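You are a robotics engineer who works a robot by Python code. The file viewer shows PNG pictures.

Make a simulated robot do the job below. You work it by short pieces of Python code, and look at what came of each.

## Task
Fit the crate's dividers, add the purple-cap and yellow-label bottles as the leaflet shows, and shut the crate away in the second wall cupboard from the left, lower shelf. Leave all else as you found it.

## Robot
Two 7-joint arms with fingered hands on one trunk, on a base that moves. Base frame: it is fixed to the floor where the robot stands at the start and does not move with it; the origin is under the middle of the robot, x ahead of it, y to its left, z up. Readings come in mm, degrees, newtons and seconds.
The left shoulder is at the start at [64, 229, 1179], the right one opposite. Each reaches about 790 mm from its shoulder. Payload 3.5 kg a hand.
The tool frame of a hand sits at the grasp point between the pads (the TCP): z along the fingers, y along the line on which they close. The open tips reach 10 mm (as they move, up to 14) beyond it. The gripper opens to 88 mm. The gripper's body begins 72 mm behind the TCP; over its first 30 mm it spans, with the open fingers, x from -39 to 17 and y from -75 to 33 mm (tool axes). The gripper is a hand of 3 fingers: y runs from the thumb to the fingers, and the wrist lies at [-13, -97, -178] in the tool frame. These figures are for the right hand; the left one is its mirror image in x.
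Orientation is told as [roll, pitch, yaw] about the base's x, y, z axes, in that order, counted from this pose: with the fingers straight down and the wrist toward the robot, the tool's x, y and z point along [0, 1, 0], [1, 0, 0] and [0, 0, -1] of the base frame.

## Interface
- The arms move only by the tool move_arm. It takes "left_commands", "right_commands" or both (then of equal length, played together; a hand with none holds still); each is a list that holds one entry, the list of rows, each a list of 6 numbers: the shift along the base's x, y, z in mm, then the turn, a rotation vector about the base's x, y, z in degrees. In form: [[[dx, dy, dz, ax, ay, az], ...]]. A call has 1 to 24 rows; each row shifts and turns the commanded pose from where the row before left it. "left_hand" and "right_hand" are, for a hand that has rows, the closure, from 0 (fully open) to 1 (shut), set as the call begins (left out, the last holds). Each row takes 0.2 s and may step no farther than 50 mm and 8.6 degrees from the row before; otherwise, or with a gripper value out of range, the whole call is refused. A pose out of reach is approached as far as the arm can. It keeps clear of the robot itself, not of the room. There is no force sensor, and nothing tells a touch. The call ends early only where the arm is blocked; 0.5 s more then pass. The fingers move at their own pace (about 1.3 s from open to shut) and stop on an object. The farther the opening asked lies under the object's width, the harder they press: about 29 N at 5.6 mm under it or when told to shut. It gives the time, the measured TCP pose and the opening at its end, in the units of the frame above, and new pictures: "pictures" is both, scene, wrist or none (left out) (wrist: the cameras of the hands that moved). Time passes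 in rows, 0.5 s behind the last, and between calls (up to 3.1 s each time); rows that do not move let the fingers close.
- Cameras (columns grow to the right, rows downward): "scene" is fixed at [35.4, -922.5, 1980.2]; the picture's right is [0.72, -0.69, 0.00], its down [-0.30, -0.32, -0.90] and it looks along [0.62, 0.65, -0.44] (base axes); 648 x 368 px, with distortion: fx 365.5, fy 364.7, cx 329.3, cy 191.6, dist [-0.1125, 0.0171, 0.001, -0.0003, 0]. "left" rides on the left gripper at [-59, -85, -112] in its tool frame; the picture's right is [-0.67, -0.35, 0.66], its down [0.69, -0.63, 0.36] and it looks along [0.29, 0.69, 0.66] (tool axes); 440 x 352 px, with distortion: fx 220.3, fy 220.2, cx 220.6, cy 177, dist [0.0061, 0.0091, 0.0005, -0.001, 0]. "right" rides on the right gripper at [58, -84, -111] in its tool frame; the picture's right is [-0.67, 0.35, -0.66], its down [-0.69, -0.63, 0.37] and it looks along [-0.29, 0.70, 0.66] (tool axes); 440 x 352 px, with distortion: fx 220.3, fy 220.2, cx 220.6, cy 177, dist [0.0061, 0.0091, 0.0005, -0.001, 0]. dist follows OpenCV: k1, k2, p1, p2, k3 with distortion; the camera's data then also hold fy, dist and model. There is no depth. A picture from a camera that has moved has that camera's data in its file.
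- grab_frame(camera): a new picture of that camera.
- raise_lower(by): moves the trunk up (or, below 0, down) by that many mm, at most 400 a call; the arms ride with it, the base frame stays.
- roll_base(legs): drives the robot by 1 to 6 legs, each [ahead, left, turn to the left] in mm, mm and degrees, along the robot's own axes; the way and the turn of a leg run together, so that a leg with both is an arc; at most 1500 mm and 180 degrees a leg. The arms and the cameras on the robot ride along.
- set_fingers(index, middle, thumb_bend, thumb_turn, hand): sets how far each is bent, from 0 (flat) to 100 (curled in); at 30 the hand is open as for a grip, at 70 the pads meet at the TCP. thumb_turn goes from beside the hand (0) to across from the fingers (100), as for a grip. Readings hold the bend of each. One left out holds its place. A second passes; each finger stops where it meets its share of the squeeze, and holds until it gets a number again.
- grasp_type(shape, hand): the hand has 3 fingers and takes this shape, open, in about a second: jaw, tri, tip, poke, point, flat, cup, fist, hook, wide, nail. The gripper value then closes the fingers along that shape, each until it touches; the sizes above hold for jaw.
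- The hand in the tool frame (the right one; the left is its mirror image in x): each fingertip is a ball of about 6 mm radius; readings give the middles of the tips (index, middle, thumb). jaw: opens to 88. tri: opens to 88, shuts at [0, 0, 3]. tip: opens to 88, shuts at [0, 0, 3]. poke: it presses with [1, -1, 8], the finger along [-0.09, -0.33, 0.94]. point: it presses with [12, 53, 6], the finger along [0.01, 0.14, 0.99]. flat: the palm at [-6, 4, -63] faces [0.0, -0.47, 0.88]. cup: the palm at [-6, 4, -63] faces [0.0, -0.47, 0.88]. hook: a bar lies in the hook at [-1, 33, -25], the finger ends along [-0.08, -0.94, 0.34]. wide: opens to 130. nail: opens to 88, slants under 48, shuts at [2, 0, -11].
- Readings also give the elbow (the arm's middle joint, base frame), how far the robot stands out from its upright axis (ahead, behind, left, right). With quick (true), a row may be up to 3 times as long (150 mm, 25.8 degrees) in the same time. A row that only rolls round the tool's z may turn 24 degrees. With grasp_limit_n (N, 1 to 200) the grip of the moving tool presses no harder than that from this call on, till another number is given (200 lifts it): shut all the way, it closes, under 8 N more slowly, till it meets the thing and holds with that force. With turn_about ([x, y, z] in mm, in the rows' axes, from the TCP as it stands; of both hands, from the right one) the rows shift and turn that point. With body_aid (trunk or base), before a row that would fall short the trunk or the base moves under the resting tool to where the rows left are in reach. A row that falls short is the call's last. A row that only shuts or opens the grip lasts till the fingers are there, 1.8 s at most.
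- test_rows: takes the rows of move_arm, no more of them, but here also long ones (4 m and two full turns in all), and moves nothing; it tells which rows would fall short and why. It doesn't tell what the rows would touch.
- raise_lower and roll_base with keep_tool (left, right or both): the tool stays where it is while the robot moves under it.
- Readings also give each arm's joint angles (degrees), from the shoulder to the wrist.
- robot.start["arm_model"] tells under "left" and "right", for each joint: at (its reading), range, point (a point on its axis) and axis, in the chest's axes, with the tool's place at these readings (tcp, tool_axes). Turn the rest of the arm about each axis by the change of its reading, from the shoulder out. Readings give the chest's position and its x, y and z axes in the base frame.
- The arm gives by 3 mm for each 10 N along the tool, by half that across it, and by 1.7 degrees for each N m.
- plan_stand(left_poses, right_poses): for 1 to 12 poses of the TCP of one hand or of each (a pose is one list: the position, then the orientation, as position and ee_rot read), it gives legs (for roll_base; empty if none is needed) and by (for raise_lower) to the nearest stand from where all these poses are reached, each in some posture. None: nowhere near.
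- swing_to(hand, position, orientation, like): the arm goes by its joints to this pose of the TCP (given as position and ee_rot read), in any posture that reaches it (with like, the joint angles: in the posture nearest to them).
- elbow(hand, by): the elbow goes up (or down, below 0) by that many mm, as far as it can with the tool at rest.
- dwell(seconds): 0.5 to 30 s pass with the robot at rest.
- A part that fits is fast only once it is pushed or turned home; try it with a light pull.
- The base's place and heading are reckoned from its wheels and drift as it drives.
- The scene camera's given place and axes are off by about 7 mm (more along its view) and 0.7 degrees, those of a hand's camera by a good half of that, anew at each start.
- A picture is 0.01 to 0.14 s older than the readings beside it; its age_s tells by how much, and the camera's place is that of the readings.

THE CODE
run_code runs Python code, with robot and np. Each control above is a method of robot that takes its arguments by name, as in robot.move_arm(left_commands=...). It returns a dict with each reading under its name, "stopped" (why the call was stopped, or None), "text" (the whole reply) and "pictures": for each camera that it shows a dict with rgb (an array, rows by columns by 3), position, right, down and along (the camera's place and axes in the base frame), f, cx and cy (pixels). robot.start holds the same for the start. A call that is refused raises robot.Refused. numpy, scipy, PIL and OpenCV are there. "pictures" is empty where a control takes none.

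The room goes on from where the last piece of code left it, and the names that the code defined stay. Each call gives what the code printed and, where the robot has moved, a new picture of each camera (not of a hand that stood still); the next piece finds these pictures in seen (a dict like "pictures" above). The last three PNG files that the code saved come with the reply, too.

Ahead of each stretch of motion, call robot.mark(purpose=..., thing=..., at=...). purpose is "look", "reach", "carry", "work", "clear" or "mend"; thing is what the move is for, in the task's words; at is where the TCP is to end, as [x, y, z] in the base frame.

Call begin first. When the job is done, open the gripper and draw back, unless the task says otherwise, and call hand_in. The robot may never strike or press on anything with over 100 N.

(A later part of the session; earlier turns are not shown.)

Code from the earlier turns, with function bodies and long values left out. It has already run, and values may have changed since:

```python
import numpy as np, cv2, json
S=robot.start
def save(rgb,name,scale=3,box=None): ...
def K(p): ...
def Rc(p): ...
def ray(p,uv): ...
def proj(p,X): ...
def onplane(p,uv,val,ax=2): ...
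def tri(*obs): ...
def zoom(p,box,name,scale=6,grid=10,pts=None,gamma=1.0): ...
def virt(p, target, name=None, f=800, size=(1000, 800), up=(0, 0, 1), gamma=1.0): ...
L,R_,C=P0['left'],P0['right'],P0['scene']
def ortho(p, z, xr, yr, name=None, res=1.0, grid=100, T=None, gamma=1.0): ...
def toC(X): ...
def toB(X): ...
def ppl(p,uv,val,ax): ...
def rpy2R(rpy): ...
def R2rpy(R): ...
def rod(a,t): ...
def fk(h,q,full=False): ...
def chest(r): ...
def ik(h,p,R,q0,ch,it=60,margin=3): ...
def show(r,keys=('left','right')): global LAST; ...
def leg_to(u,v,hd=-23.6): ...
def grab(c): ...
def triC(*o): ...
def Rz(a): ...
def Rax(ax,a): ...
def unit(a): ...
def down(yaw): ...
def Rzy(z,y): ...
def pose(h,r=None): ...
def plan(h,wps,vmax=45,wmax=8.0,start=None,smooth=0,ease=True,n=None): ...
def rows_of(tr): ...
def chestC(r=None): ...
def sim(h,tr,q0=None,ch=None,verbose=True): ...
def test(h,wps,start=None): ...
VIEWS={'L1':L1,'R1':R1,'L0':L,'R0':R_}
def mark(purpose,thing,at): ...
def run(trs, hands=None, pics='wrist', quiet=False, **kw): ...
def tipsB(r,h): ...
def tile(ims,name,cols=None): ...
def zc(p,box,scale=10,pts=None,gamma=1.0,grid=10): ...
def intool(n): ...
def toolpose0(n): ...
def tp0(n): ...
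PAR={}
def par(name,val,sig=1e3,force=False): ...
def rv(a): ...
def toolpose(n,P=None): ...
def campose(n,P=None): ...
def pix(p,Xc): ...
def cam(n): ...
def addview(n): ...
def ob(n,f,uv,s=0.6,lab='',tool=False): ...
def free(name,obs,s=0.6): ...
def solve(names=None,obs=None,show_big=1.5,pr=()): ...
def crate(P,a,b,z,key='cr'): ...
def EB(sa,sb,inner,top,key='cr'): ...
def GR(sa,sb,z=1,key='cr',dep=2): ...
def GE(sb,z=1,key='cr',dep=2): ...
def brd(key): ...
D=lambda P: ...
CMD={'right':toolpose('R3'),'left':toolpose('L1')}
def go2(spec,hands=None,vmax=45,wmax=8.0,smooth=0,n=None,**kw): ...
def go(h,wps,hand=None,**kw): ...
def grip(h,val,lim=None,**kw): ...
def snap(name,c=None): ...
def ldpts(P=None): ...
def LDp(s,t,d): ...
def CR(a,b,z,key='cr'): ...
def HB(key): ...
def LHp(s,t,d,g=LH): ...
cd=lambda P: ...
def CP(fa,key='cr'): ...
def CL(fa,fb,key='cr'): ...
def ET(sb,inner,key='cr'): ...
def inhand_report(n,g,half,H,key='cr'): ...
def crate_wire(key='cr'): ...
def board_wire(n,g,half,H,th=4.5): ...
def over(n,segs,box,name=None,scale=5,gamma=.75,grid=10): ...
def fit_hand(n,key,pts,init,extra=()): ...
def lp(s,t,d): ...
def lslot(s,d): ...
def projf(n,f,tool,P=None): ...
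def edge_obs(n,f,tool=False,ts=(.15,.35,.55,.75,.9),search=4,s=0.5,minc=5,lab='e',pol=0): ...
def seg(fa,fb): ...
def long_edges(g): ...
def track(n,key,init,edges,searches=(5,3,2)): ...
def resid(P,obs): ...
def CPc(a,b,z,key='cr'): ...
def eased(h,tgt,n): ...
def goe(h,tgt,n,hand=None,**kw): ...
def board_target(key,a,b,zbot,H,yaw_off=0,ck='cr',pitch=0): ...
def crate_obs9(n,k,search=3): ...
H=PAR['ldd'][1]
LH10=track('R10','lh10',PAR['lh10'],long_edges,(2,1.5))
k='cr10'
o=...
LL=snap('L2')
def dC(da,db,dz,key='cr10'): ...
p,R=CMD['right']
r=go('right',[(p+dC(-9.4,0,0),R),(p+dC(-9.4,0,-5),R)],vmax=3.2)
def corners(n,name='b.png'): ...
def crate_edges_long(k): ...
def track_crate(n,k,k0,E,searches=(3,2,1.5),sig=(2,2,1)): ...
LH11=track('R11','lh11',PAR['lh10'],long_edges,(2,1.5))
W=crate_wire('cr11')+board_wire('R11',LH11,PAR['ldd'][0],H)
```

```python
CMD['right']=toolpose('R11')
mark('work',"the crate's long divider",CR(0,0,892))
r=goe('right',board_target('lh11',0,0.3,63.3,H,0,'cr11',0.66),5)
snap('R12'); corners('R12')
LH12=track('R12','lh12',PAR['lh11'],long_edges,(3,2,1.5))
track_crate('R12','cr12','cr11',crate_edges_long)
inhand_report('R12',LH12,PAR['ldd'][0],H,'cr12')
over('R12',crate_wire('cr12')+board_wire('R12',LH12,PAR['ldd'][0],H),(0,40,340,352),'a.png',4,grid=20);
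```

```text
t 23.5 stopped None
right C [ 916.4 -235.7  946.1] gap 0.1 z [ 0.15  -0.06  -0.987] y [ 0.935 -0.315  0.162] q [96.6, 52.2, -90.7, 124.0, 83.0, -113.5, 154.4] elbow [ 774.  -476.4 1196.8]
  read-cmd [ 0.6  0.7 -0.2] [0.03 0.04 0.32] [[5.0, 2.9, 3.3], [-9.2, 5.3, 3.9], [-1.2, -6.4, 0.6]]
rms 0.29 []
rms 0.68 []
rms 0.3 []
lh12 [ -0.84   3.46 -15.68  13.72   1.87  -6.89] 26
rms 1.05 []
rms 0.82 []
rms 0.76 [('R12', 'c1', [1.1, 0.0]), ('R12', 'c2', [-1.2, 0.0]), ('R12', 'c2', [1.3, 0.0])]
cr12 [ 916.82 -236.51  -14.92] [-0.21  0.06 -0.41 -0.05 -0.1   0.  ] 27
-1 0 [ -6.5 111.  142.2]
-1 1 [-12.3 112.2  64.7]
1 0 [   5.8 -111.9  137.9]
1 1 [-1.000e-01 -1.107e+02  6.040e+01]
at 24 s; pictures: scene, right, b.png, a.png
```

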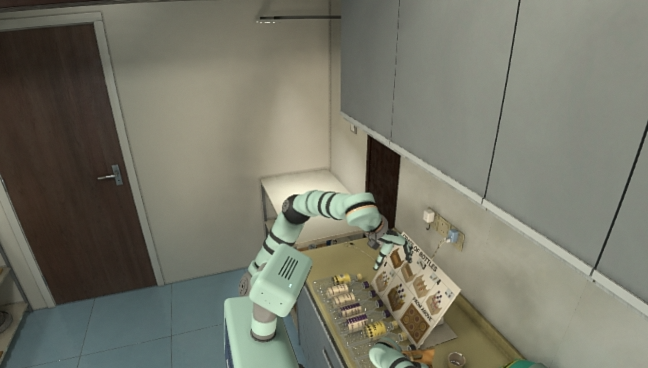

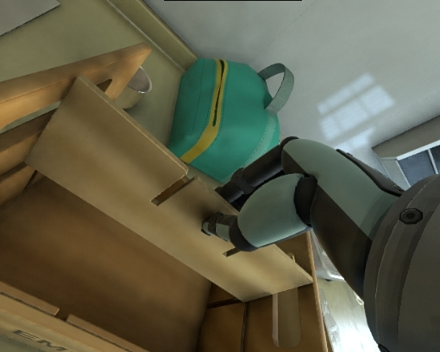

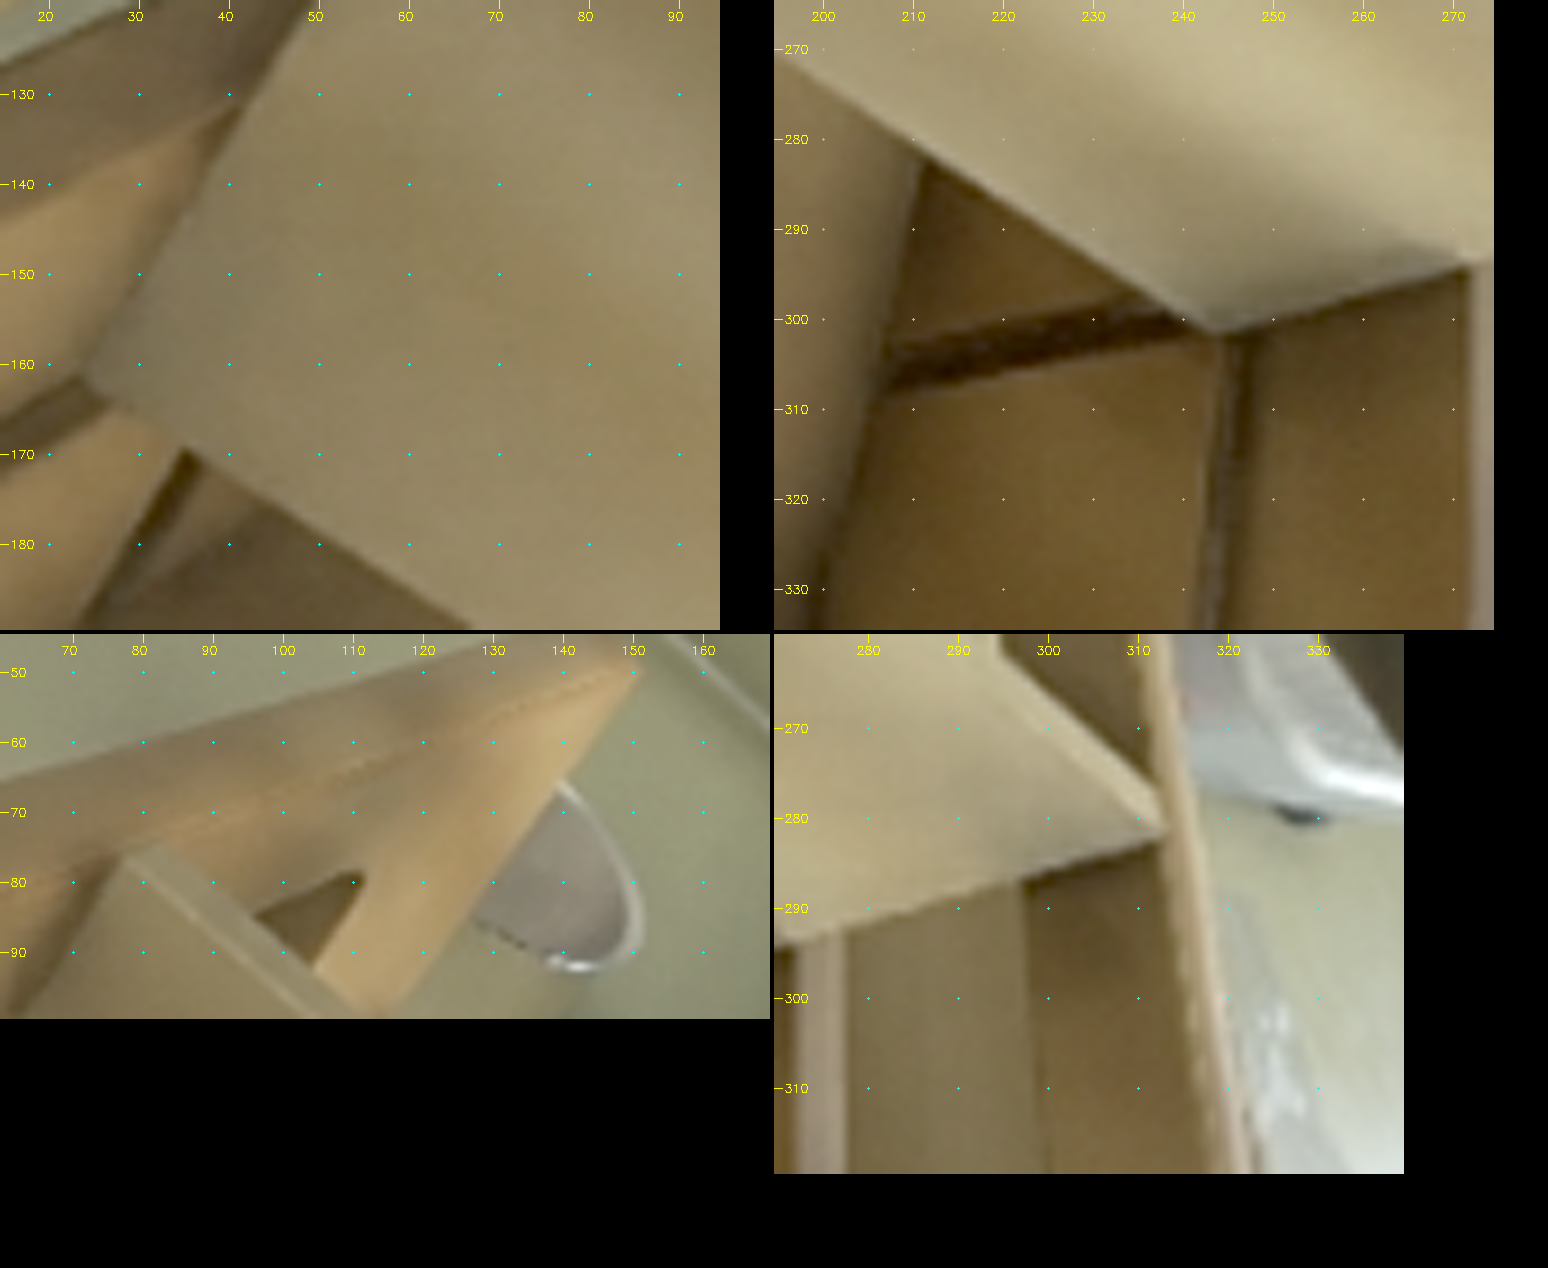

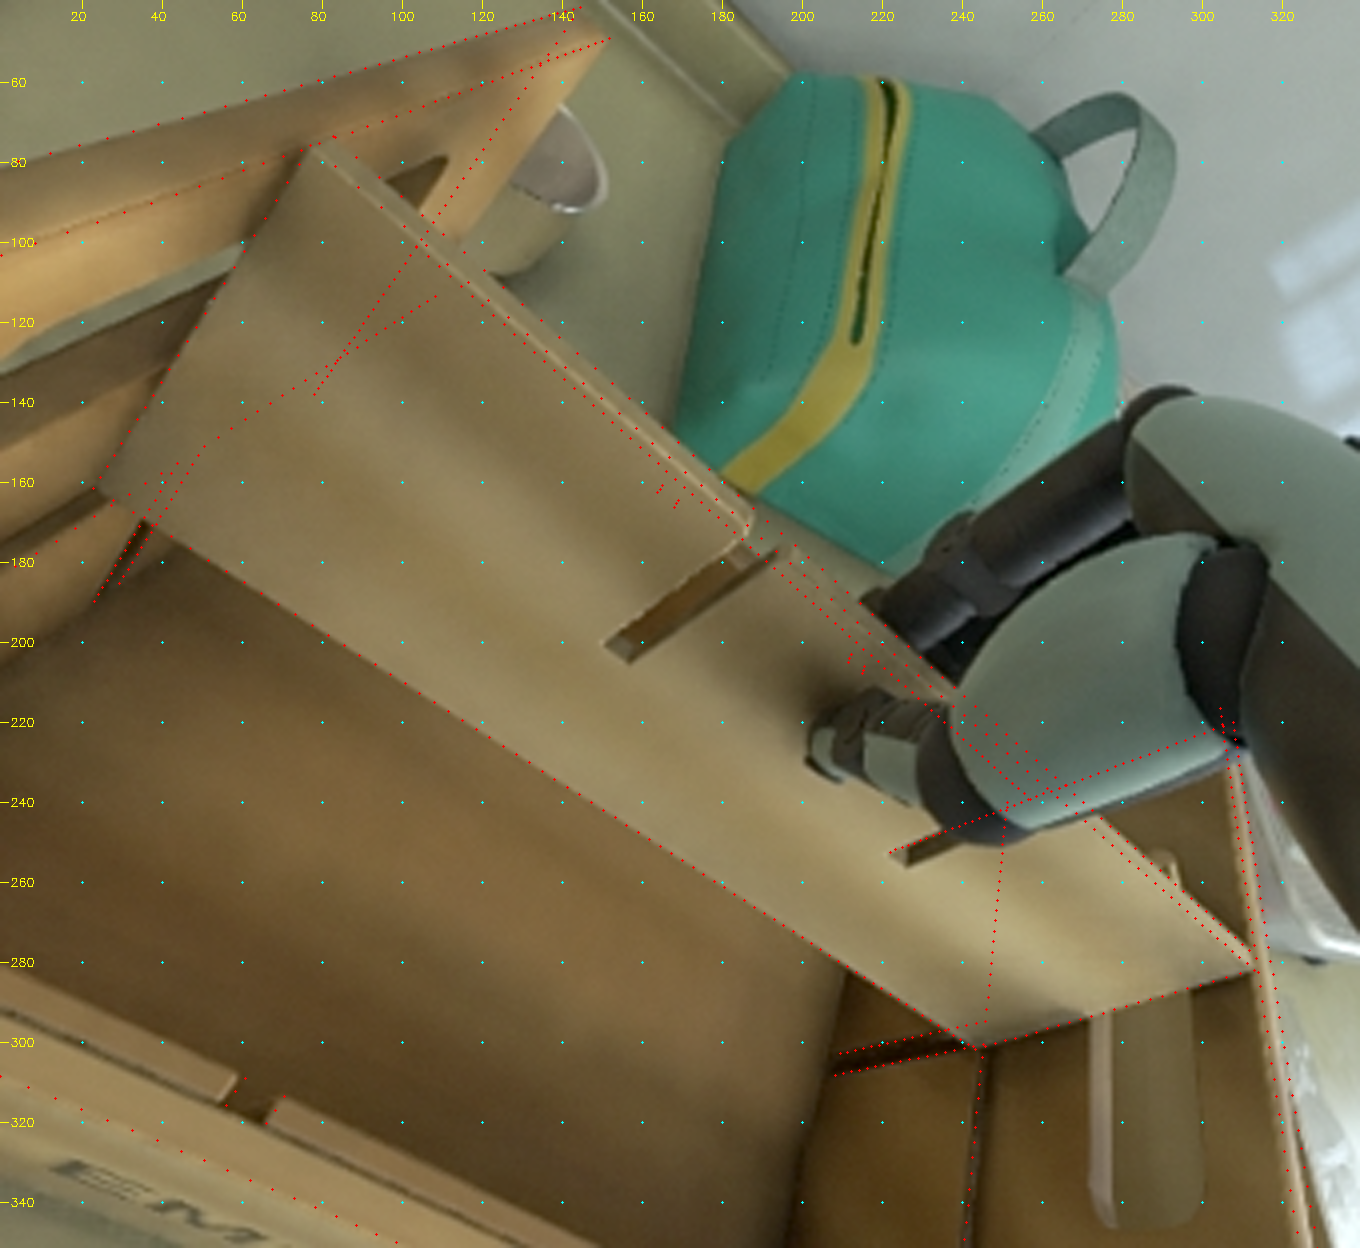

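```python
p,R=CMD['right']
r=go('right',[(p+dC(0,-0.4,2.0),R)],n=2)
def check_long(n,prev):
    global LHc
    snap('R%d'%n); corners('R%d'%n)
    LHc=track('R%d'%n,'lh%d'%n,PAR['lh%d'%prev],long_edges,(6,4,2,1.5))
    track_crate('R%d'%n,'cr%d'%n,'cr%d'%prev,crate_edges_long)
    inhand_report('R%d'%n,LHc,PAR['ldd'][0],H,'cr%d'%n)
    over('R%d'%n,crate_wire('cr%d'%n)+board_wire('R%d'%n,LHc,PAR['ldd'][0],H),(0,40,340,352),'a.png',3,grid=20)
check_long(13,12)
```

```text
t 24.2 stopped None
right C [ 916.8 -237.6  948.4] gap 0.1 z [ 0.15  -0.06  -0.987] y [ 0.935 -0.315  0.162] q [96.8, 52.3, -90.6, 124.2, 83.2, -113.6, 154.3] elbow [ 774.3 -480.5 1197.6]
   right read-cmd [ 1.1 -0.8  0.1] [0.03 0.04 0.32]
rms 2.13 []
rms 1.41 []
rms 0.3 []
rms 0.29 []
lh13 [ -0.32   2.96 -15.62  11.88   1.52  -5.44] 27
rms 0.82 []
rms 0.57 []
rms 0.6 [('R13', 'c1', [1.5, 0.0])]
cr13 [ 917.4  -236.99  -15.08] [-0.09  0.08 -0.44 -0.04 -0.06  0.  ] 27
-1 0 [ -3.6 110.9 143.3]
-1 1 [ -7.  111.8  65.6]
1 0 [   3.6 -112.2  140.5]
1 1 [   0.2 -111.3   62.8]
at 24 s; pictures: scene, b.png, a.png
```

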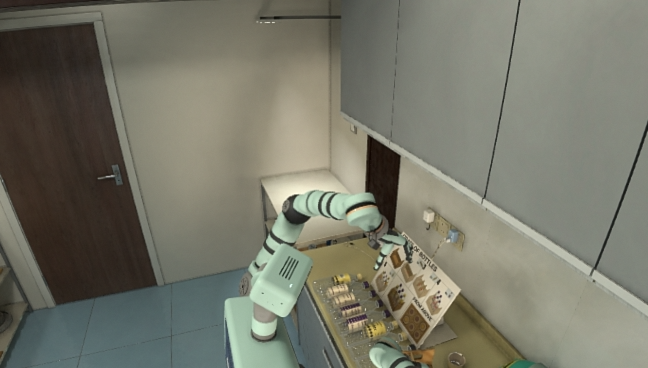

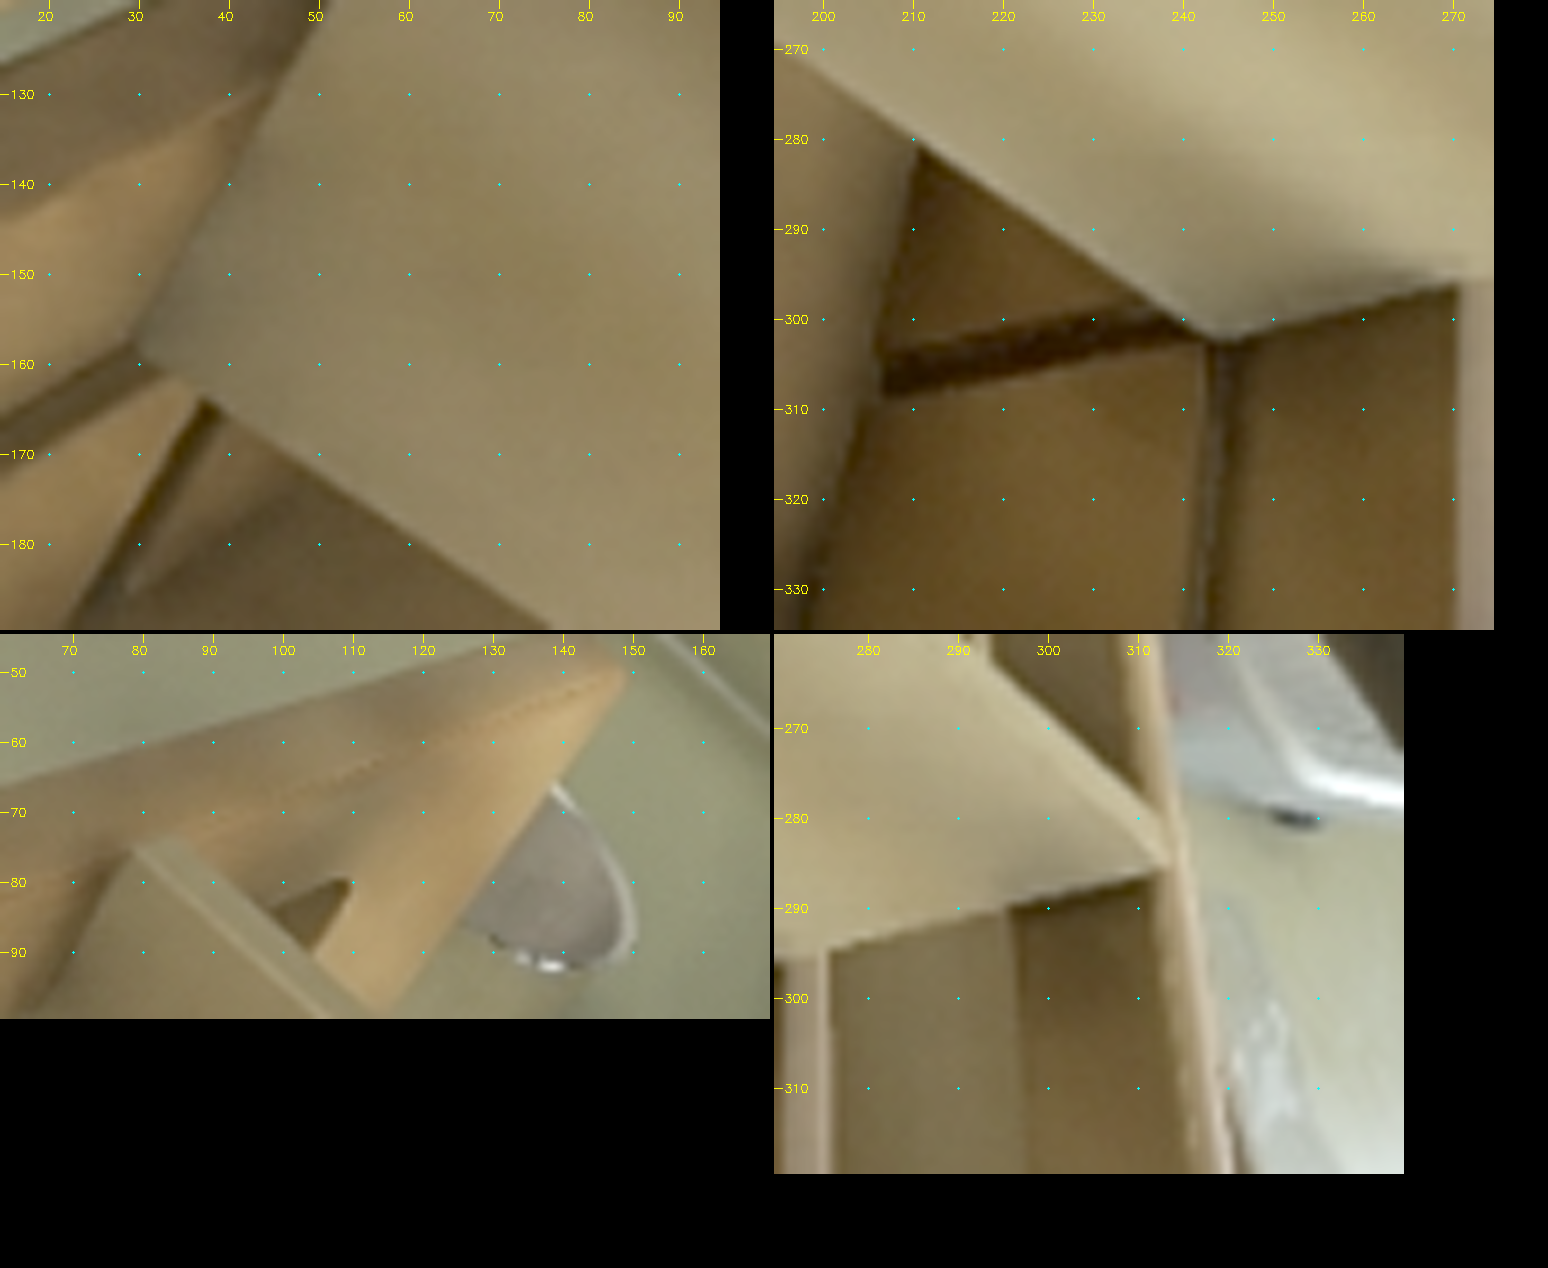

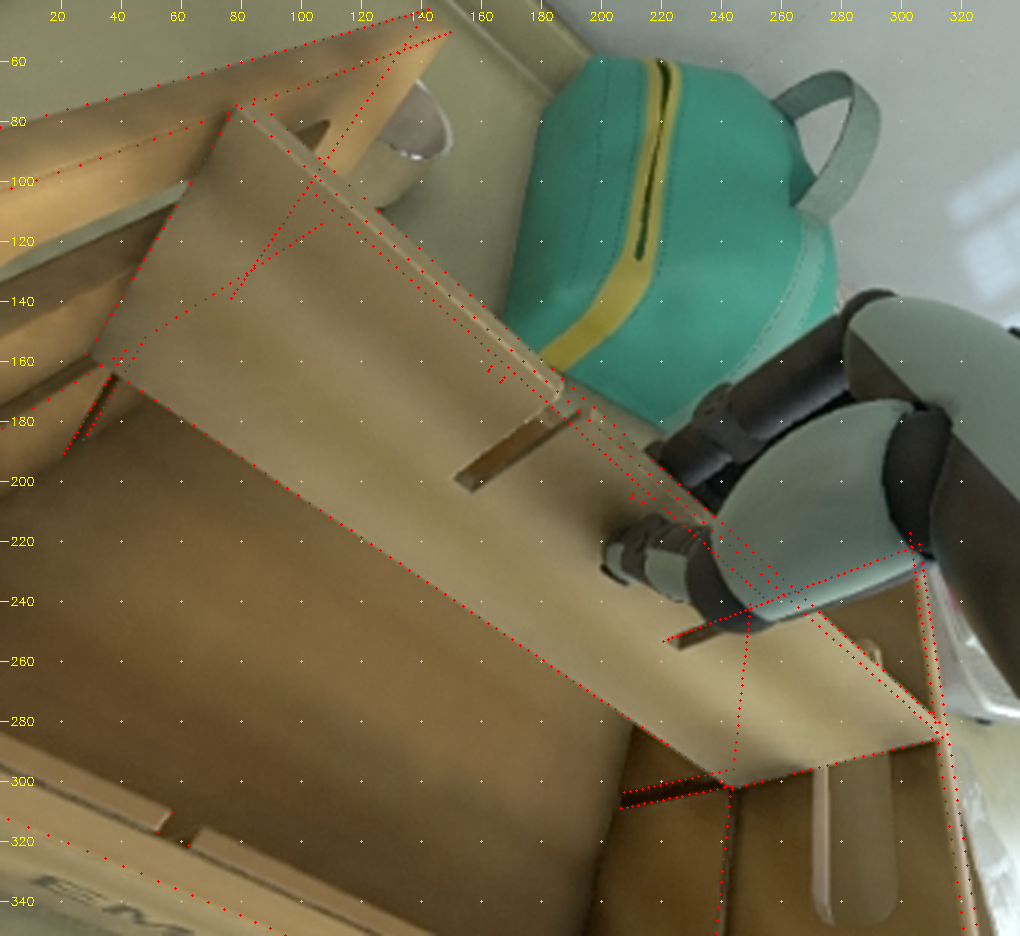

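```python
p,R=CMD['right']
r=goe('right',(p+dC(3.7,0,0.2),Rz(-1.9)@R),3)
check_long(14,13)
```

```text
t 25.0 stopped None
right C [ 920.5 -237.3  948.2] gap 0.1 z [ 0.144 -0.06  -0.988] y [ 0.923 -0.351  0.156] q [97.3, 51.7, -90.8, 122.7, 84.9, -114.4, 155.8] elbow [ 774.1 -479.3 1198.7]
  read-cmd [ 1.2  0.4 -0.3] [0.32 0.25 0.05] [[5.0, 2.9, 3.3], [-9.2, 5.3, 3.9], [0.8, -7.5, 2.0]]
rms 2.11 []
rms 1.45 []
rms 0.32 []
rms 0.31 []
lh14 [ -0.46   2.68 -15.87  11.55   1.38  -5.17] 27
rms 1.15 []
rms 0.97 []
rms 0.51 [('R14', 'c2', [-1.0, 0.0]), ('R14', 'c2', [1.0, 0.0])]
cr14 [ 917.32 -236.74  -15.58] [ 0.01 -0.04  0.36 -0.07 -0.07  0.01] 24
-1 0 [  3.3 111.  144.5]
-1 1 [ -0.  111.9  66.8]
1 0 [   3.2 -112.3  141.7]
1 1 [-1.000e-01 -1.113e+02  6.400e+01]
at 25 s; pictures: scene, b.png, a.png
```

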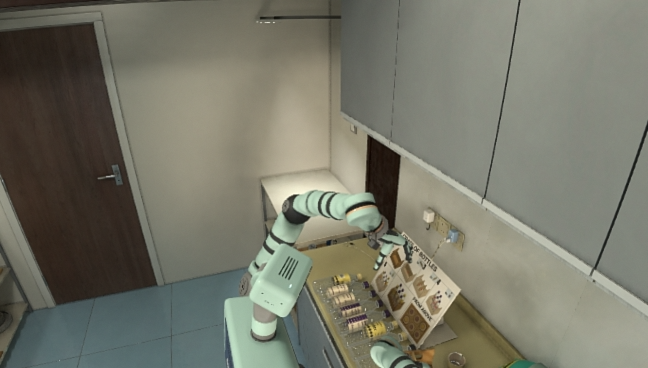

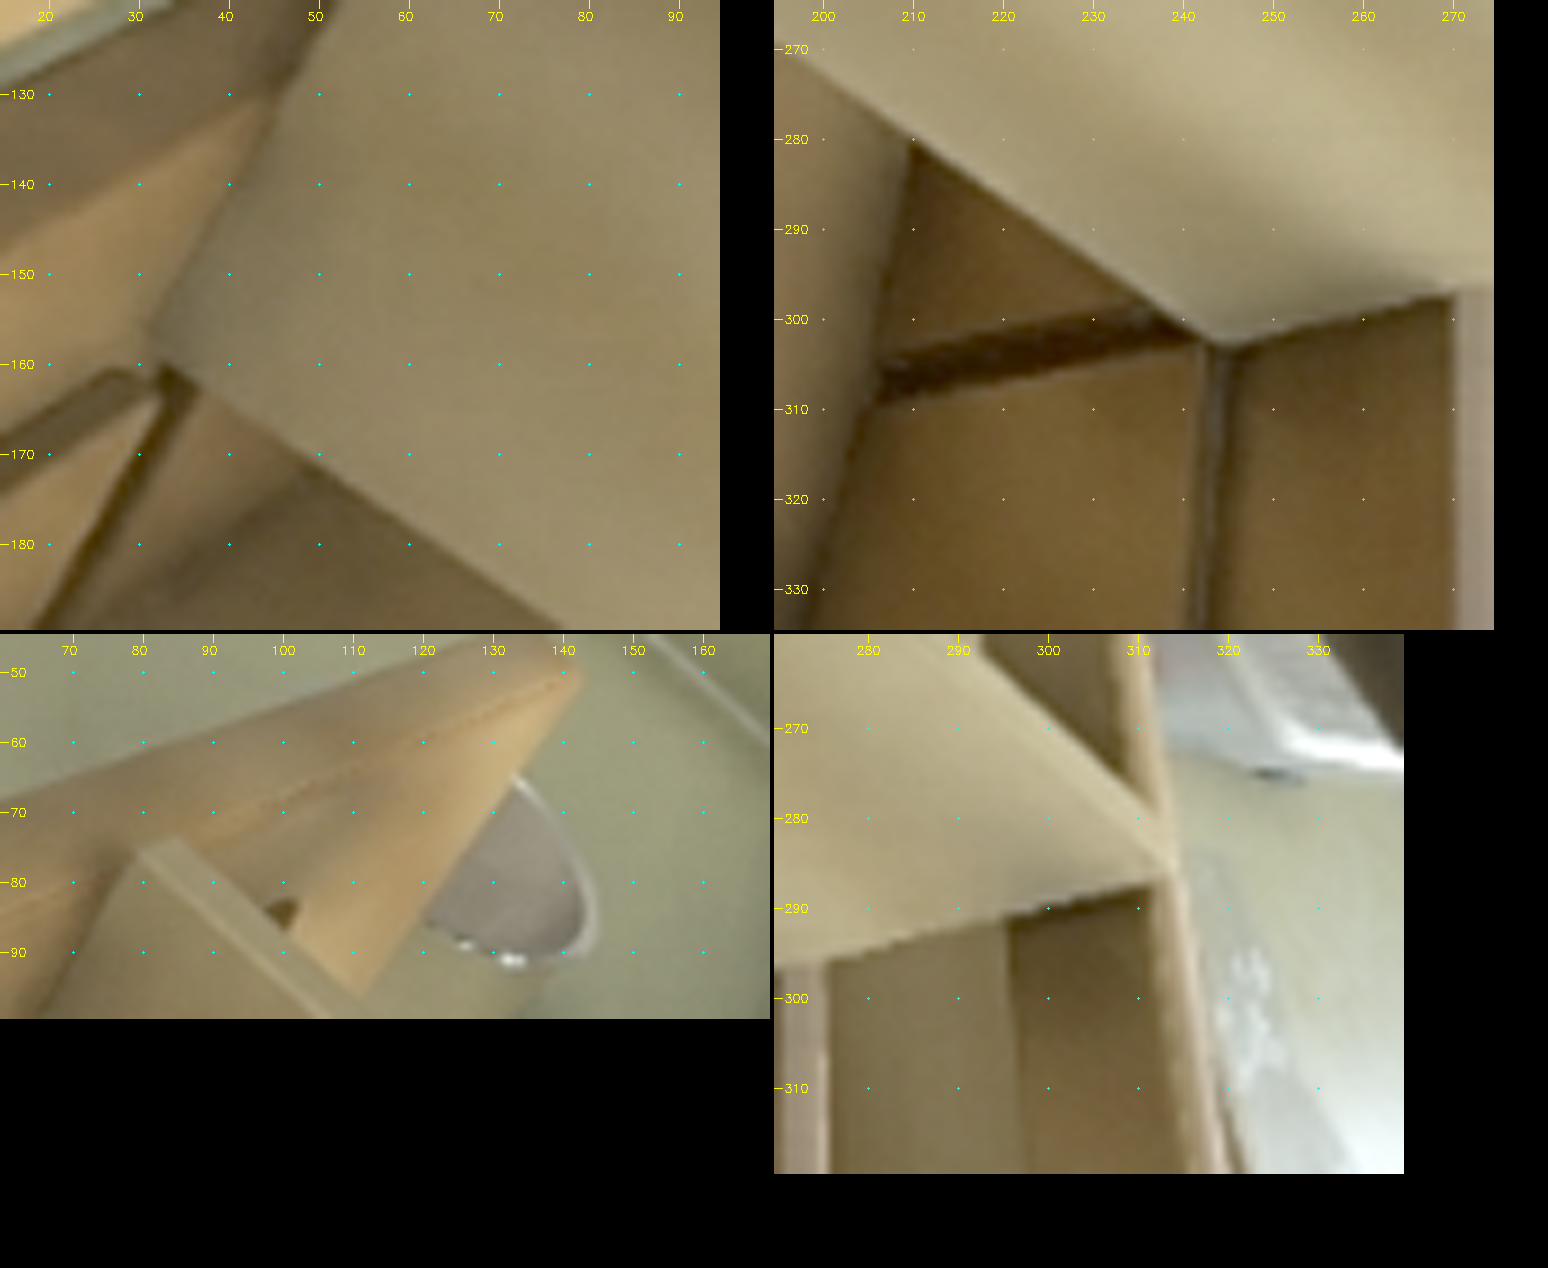

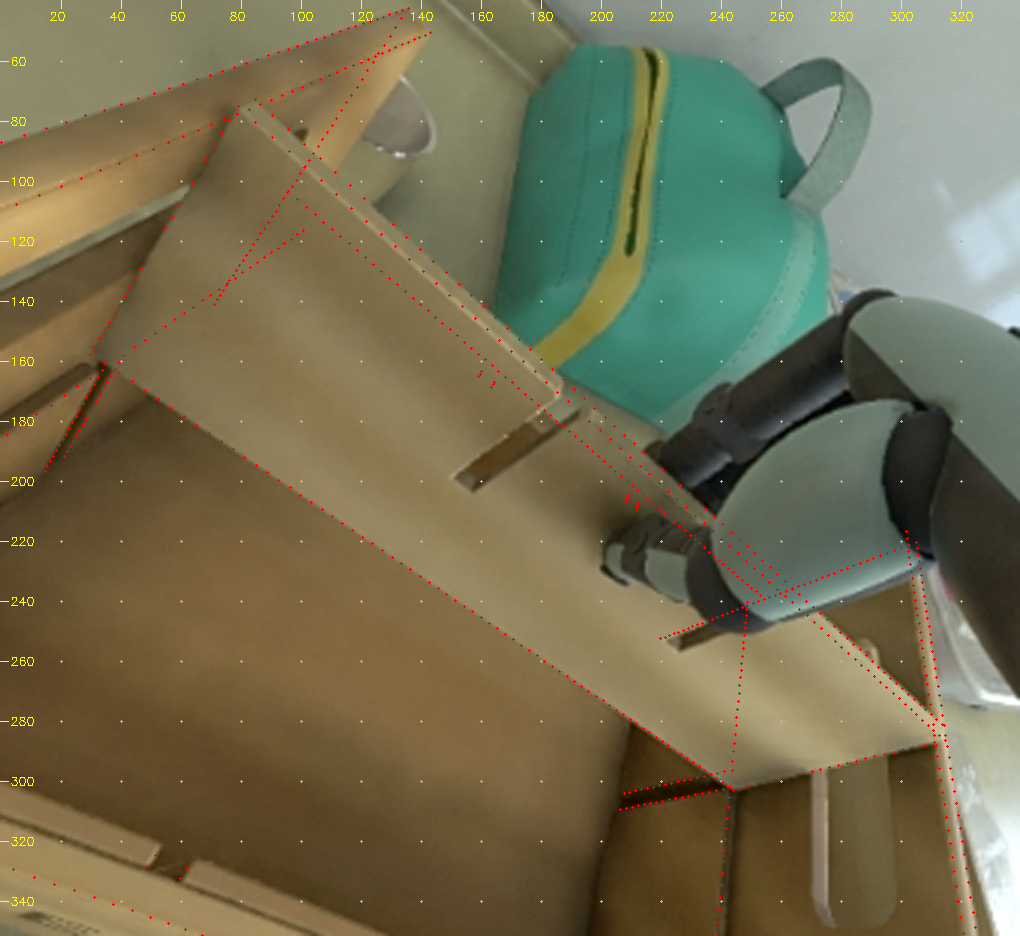

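```python
p,R=CMD['right']
r=go('right',[(p+dC(-0.2,0,-7),R),(p+dC(-1.8,0.1,-14),R)],vmax=3.6)
check_long(15,14)
```

```text
t 26.0 stopped None
right C [ 920.2 -237.4  933.9] gap 0.1 z [ 0.146 -0.061 -0.987] y [ 0.923 -0.351  0.158] q [95.7, 50.7, -91.7, 122.4, 82.8, -114.3, 156.9] elbow [ 781.  -474.7 1189.3]
   right read-cmd [ 2.6 -0.3 -0.6] [0.29 0.16 0.06]
rms 1.48 []
rms 0.24 []
rms 0.24 []
rms 0.24 []
lh15 [ -0.43   2.37 -15.95  10.79   1.44  -5.59] 27
rms 1.56 []
rms 1.06 []
rms 0.86 [('R15', 'c1', [-1.4, 0.0]), ('R15', 'c1', [1.3, 0.0]), ('R15', 'c6', [-1.2, 0.0]), ('R15', 'c6', [-1.2, 0.0])]
cr15 [ 917.59 -237.18  -14.91] [-0.04  0.07  0.2  -0.   -0.11 -0.01] 25
-1 0 [  2.3 111.7 129.6]
-1 1 [  0.3 112.7  51.9]
1 0 [   1.2 -111.5  126.9]
1 1 [  -0.9 -110.6   49.1]
at 26 s; pictures: scene, right, b.png, a.png
```

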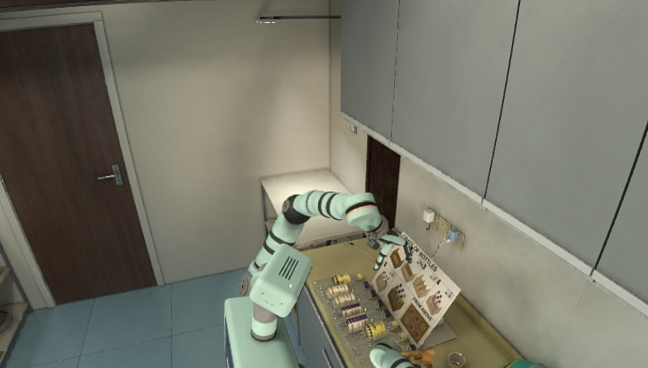

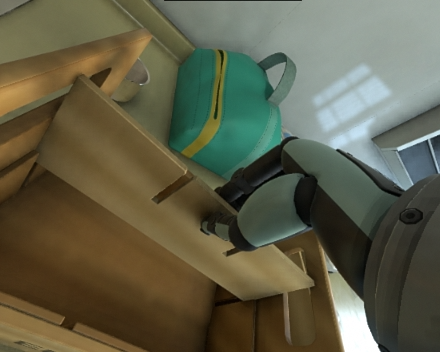

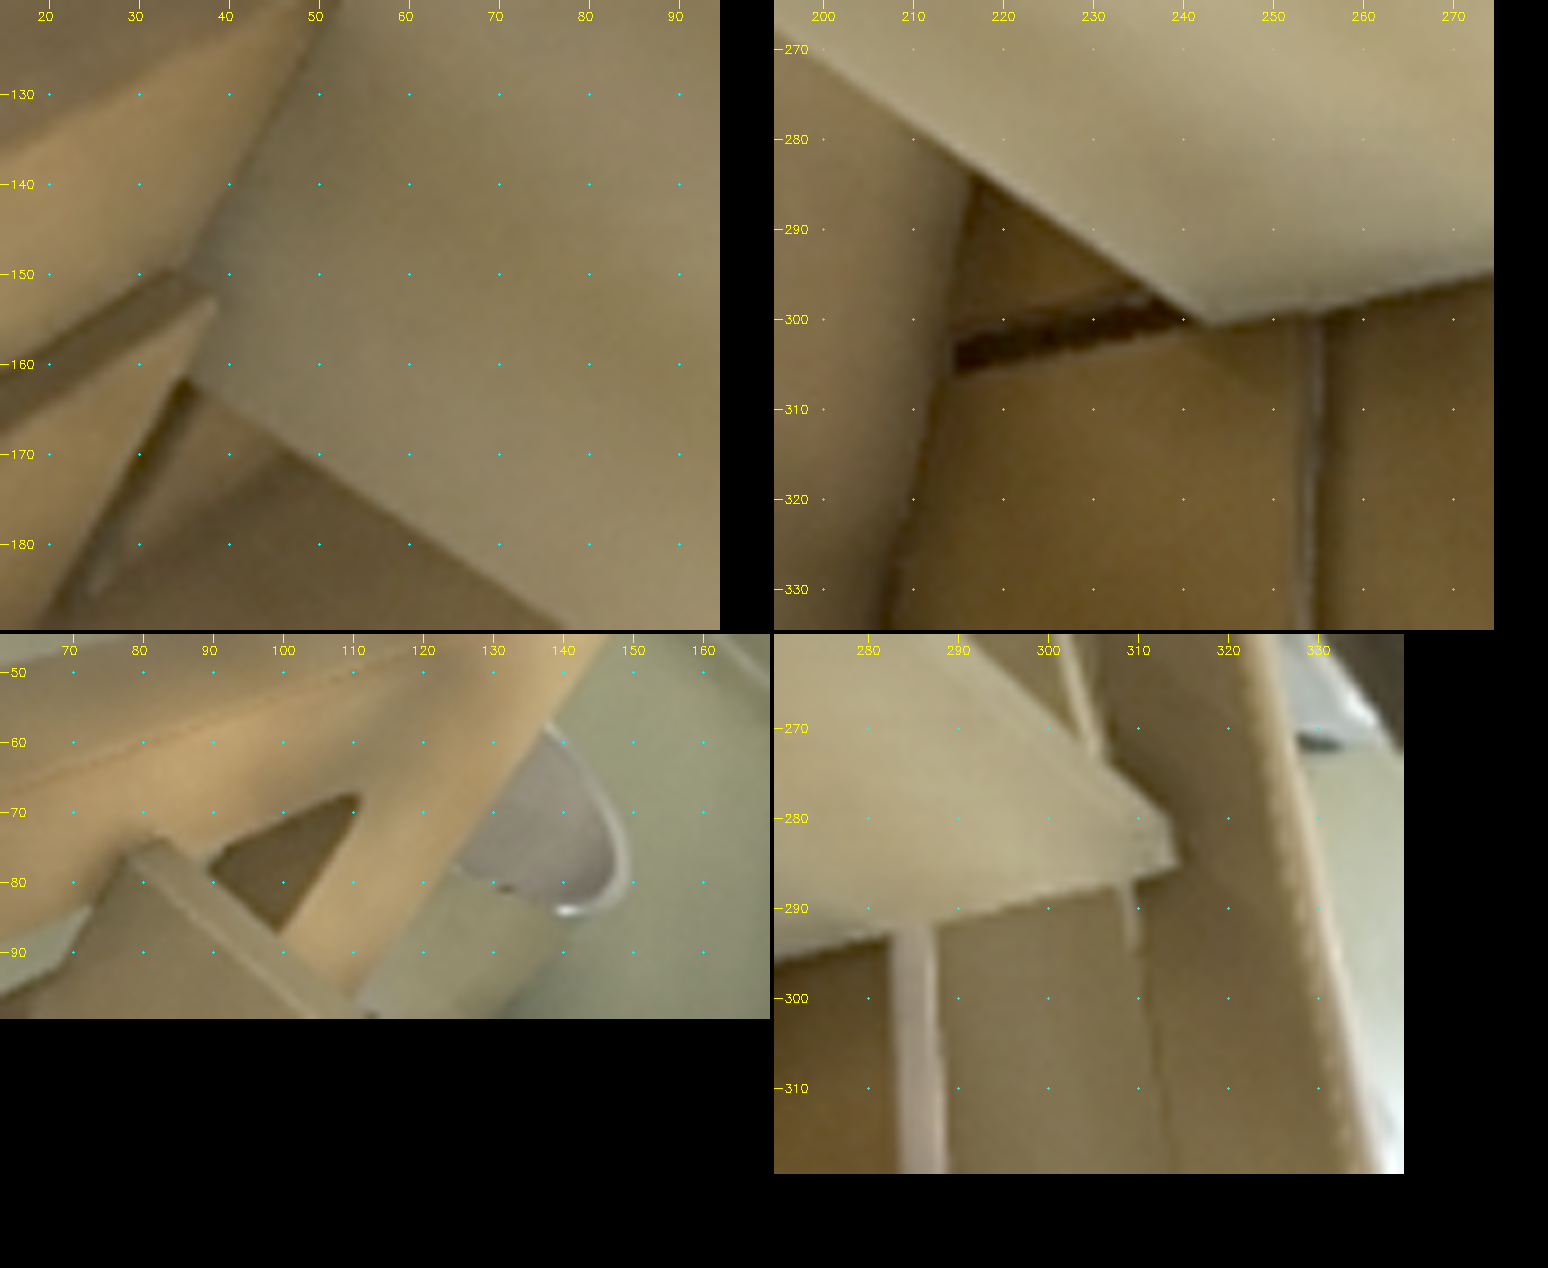

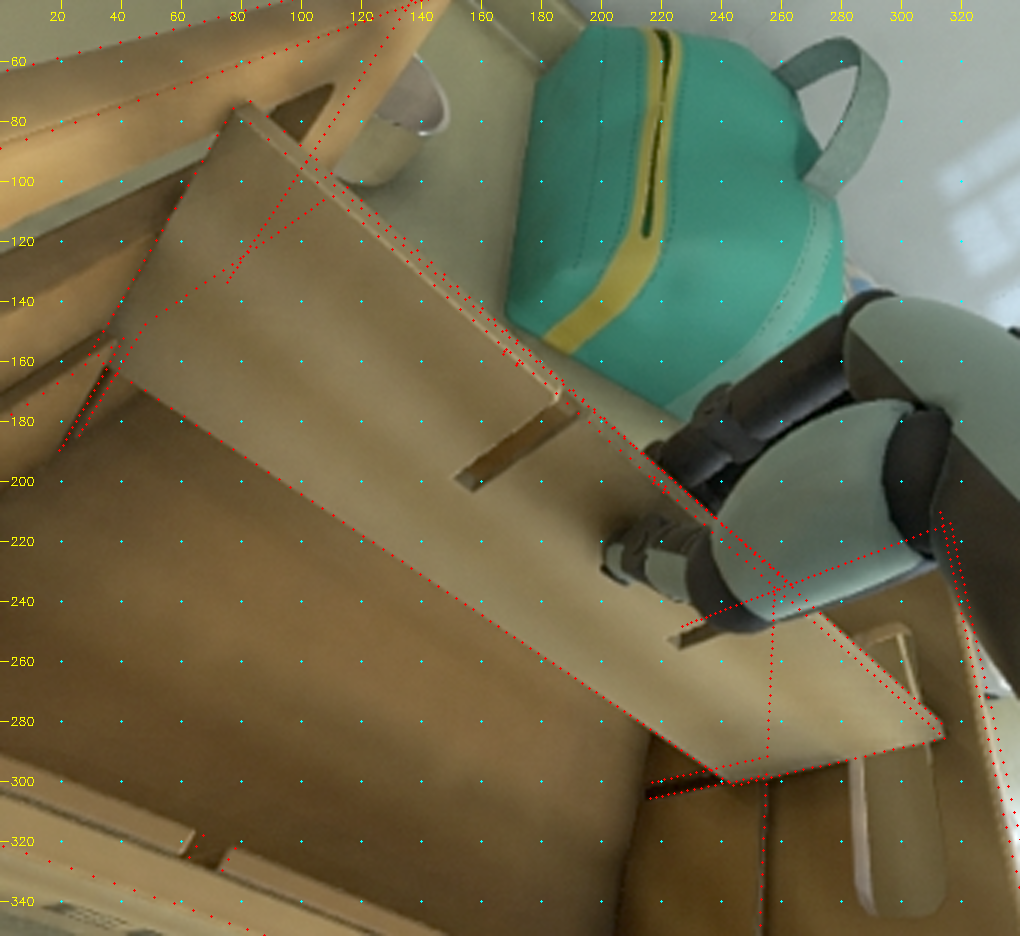

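```python
p,R=CMD['right']
Rn=Rax(dC(1,0,0),-0.55)@R
r=go('right',[(p+dC(-1.0,-0.2,-14),Rn),(p+dC(-1.2,-0.2,-44),Rn)],vmax=8)
snap('R16')
zoom(VIEWS['R16'],(0,0,440,352),'a.png',3,20,gamma=.7)
LHc=track('R16','lh16',PAR['lh15'],long_edges,(4,2,1.5)); PAR['cr16']=PAR['cr15'].copy()
inhand_report('R16',LHc,PAR['ldd'][0],H,'cr15')
```

```text
t 27.6 stopped None
right C [ 917.8 -237.5  887. ] gap 0.1 z [ 0.144 -0.071 -0.987] y [ 0.925 -0.346  0.16 ] q [90.6, 47.6, -94.4, 119.9, 76.1, -113.1, 158.1] elbow [ 783.1 -466.3 1159.6]
   right read-cmd [ 1.3 -0.5 -3.5] [0.23 0.13 0.26]
rms 0.67 []
rms 0.63 []
rms 0.6 []
lh16 [  0.18   2.47 -15.23   9.15   1.15  -5.53] 26
-1 0 [  0.3 112.3  80.9]
-1 1 [  0.3 112.    3.2]
1 0 [  -0.4 -111.    81.9]
1 1 [  -0.5 -111.3    4.1]
at 28 s; pictures: scene, right, a.png
```

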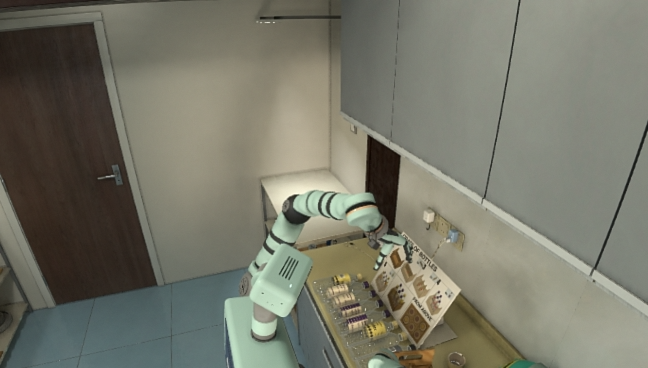

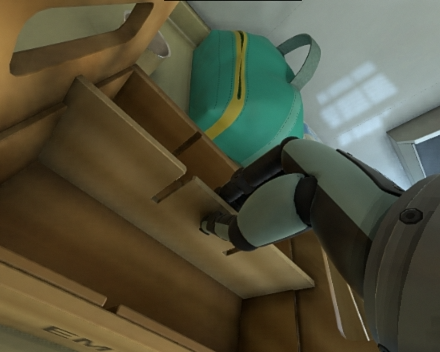

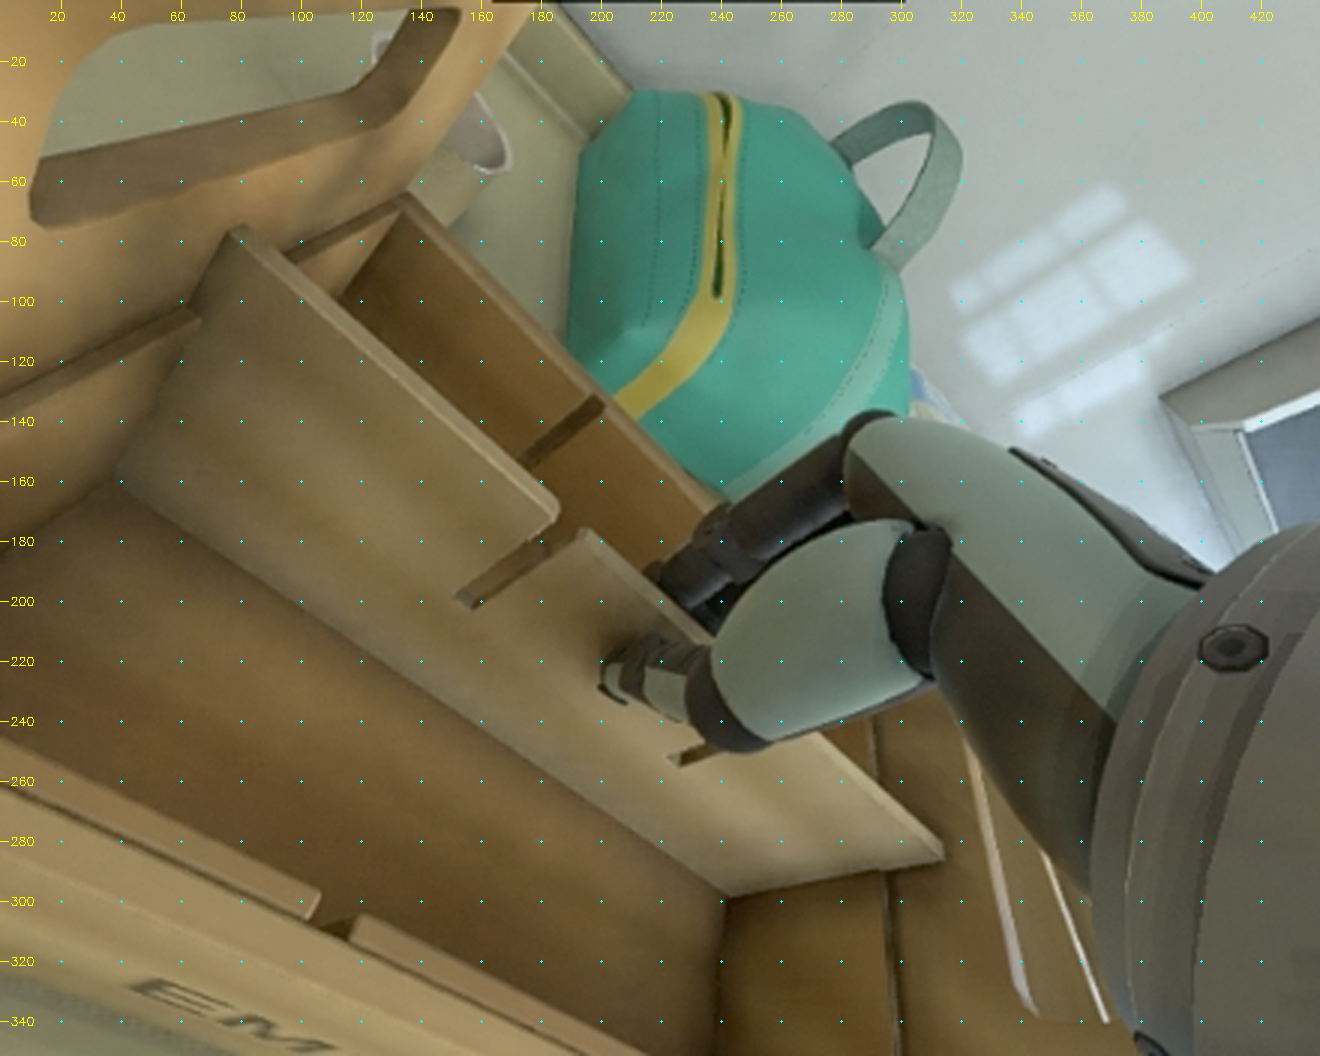

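```python
def toolview(n,h,r,xpl,yr=(-200,100),zr=(-260,40),res=.4):
    p,R=pose(h,r); c=cam(n) if isinstance(n,str) else n
    ys=np.arange(yr[0],yr[1],res); zs=np.arange(zr[0],zr[1],res); Y,Z=np.meshgrid(ys,zs)
    X=np.stack([np.full_like(Y,xpl),Y,Z],-1).reshape(-1,3)@R.T+p
    uv=proj(c,X).reshape(Y.shape+(2,)).astype(np.float32); im=cv2.remap(c['rgb'],uv[...,0],uv[...,1],cv2.INTER_CUBIC)
    for y in range(yr[0],yr[1],20):
        cv2.putText(im,str(y),(int((y-yr[0])/res)-10,12),0,.4,(255,255,0),1)
        for z in range(zr[0],zr[1],20): cv2.circle(im,(int((y-yr[0])/res),int((z-zr[0])/res)),1,(255,0,0),-1)
    for z in range(zr[0],zr[1],20): cv2.putText(im,str(z),(0,int((z-zr[0])/res)+4),0,.4,(255,255,0),1)
    print(((c['position']-p)@R).round(0)); return im
cc=dict(C); d=PAR['mC']; o,Rr=campose('C'); cc.update(position=o,right=Rr[0],down=Rr[1],along=Rr[2])
tile([toolview(cc,'right',S,-12),toolview(cc,'left',S,12)],'a.png')
```

```text
[-517. -357. -589.]
[-891. -363. -608.]
at 28 s; pictures: a.png
```

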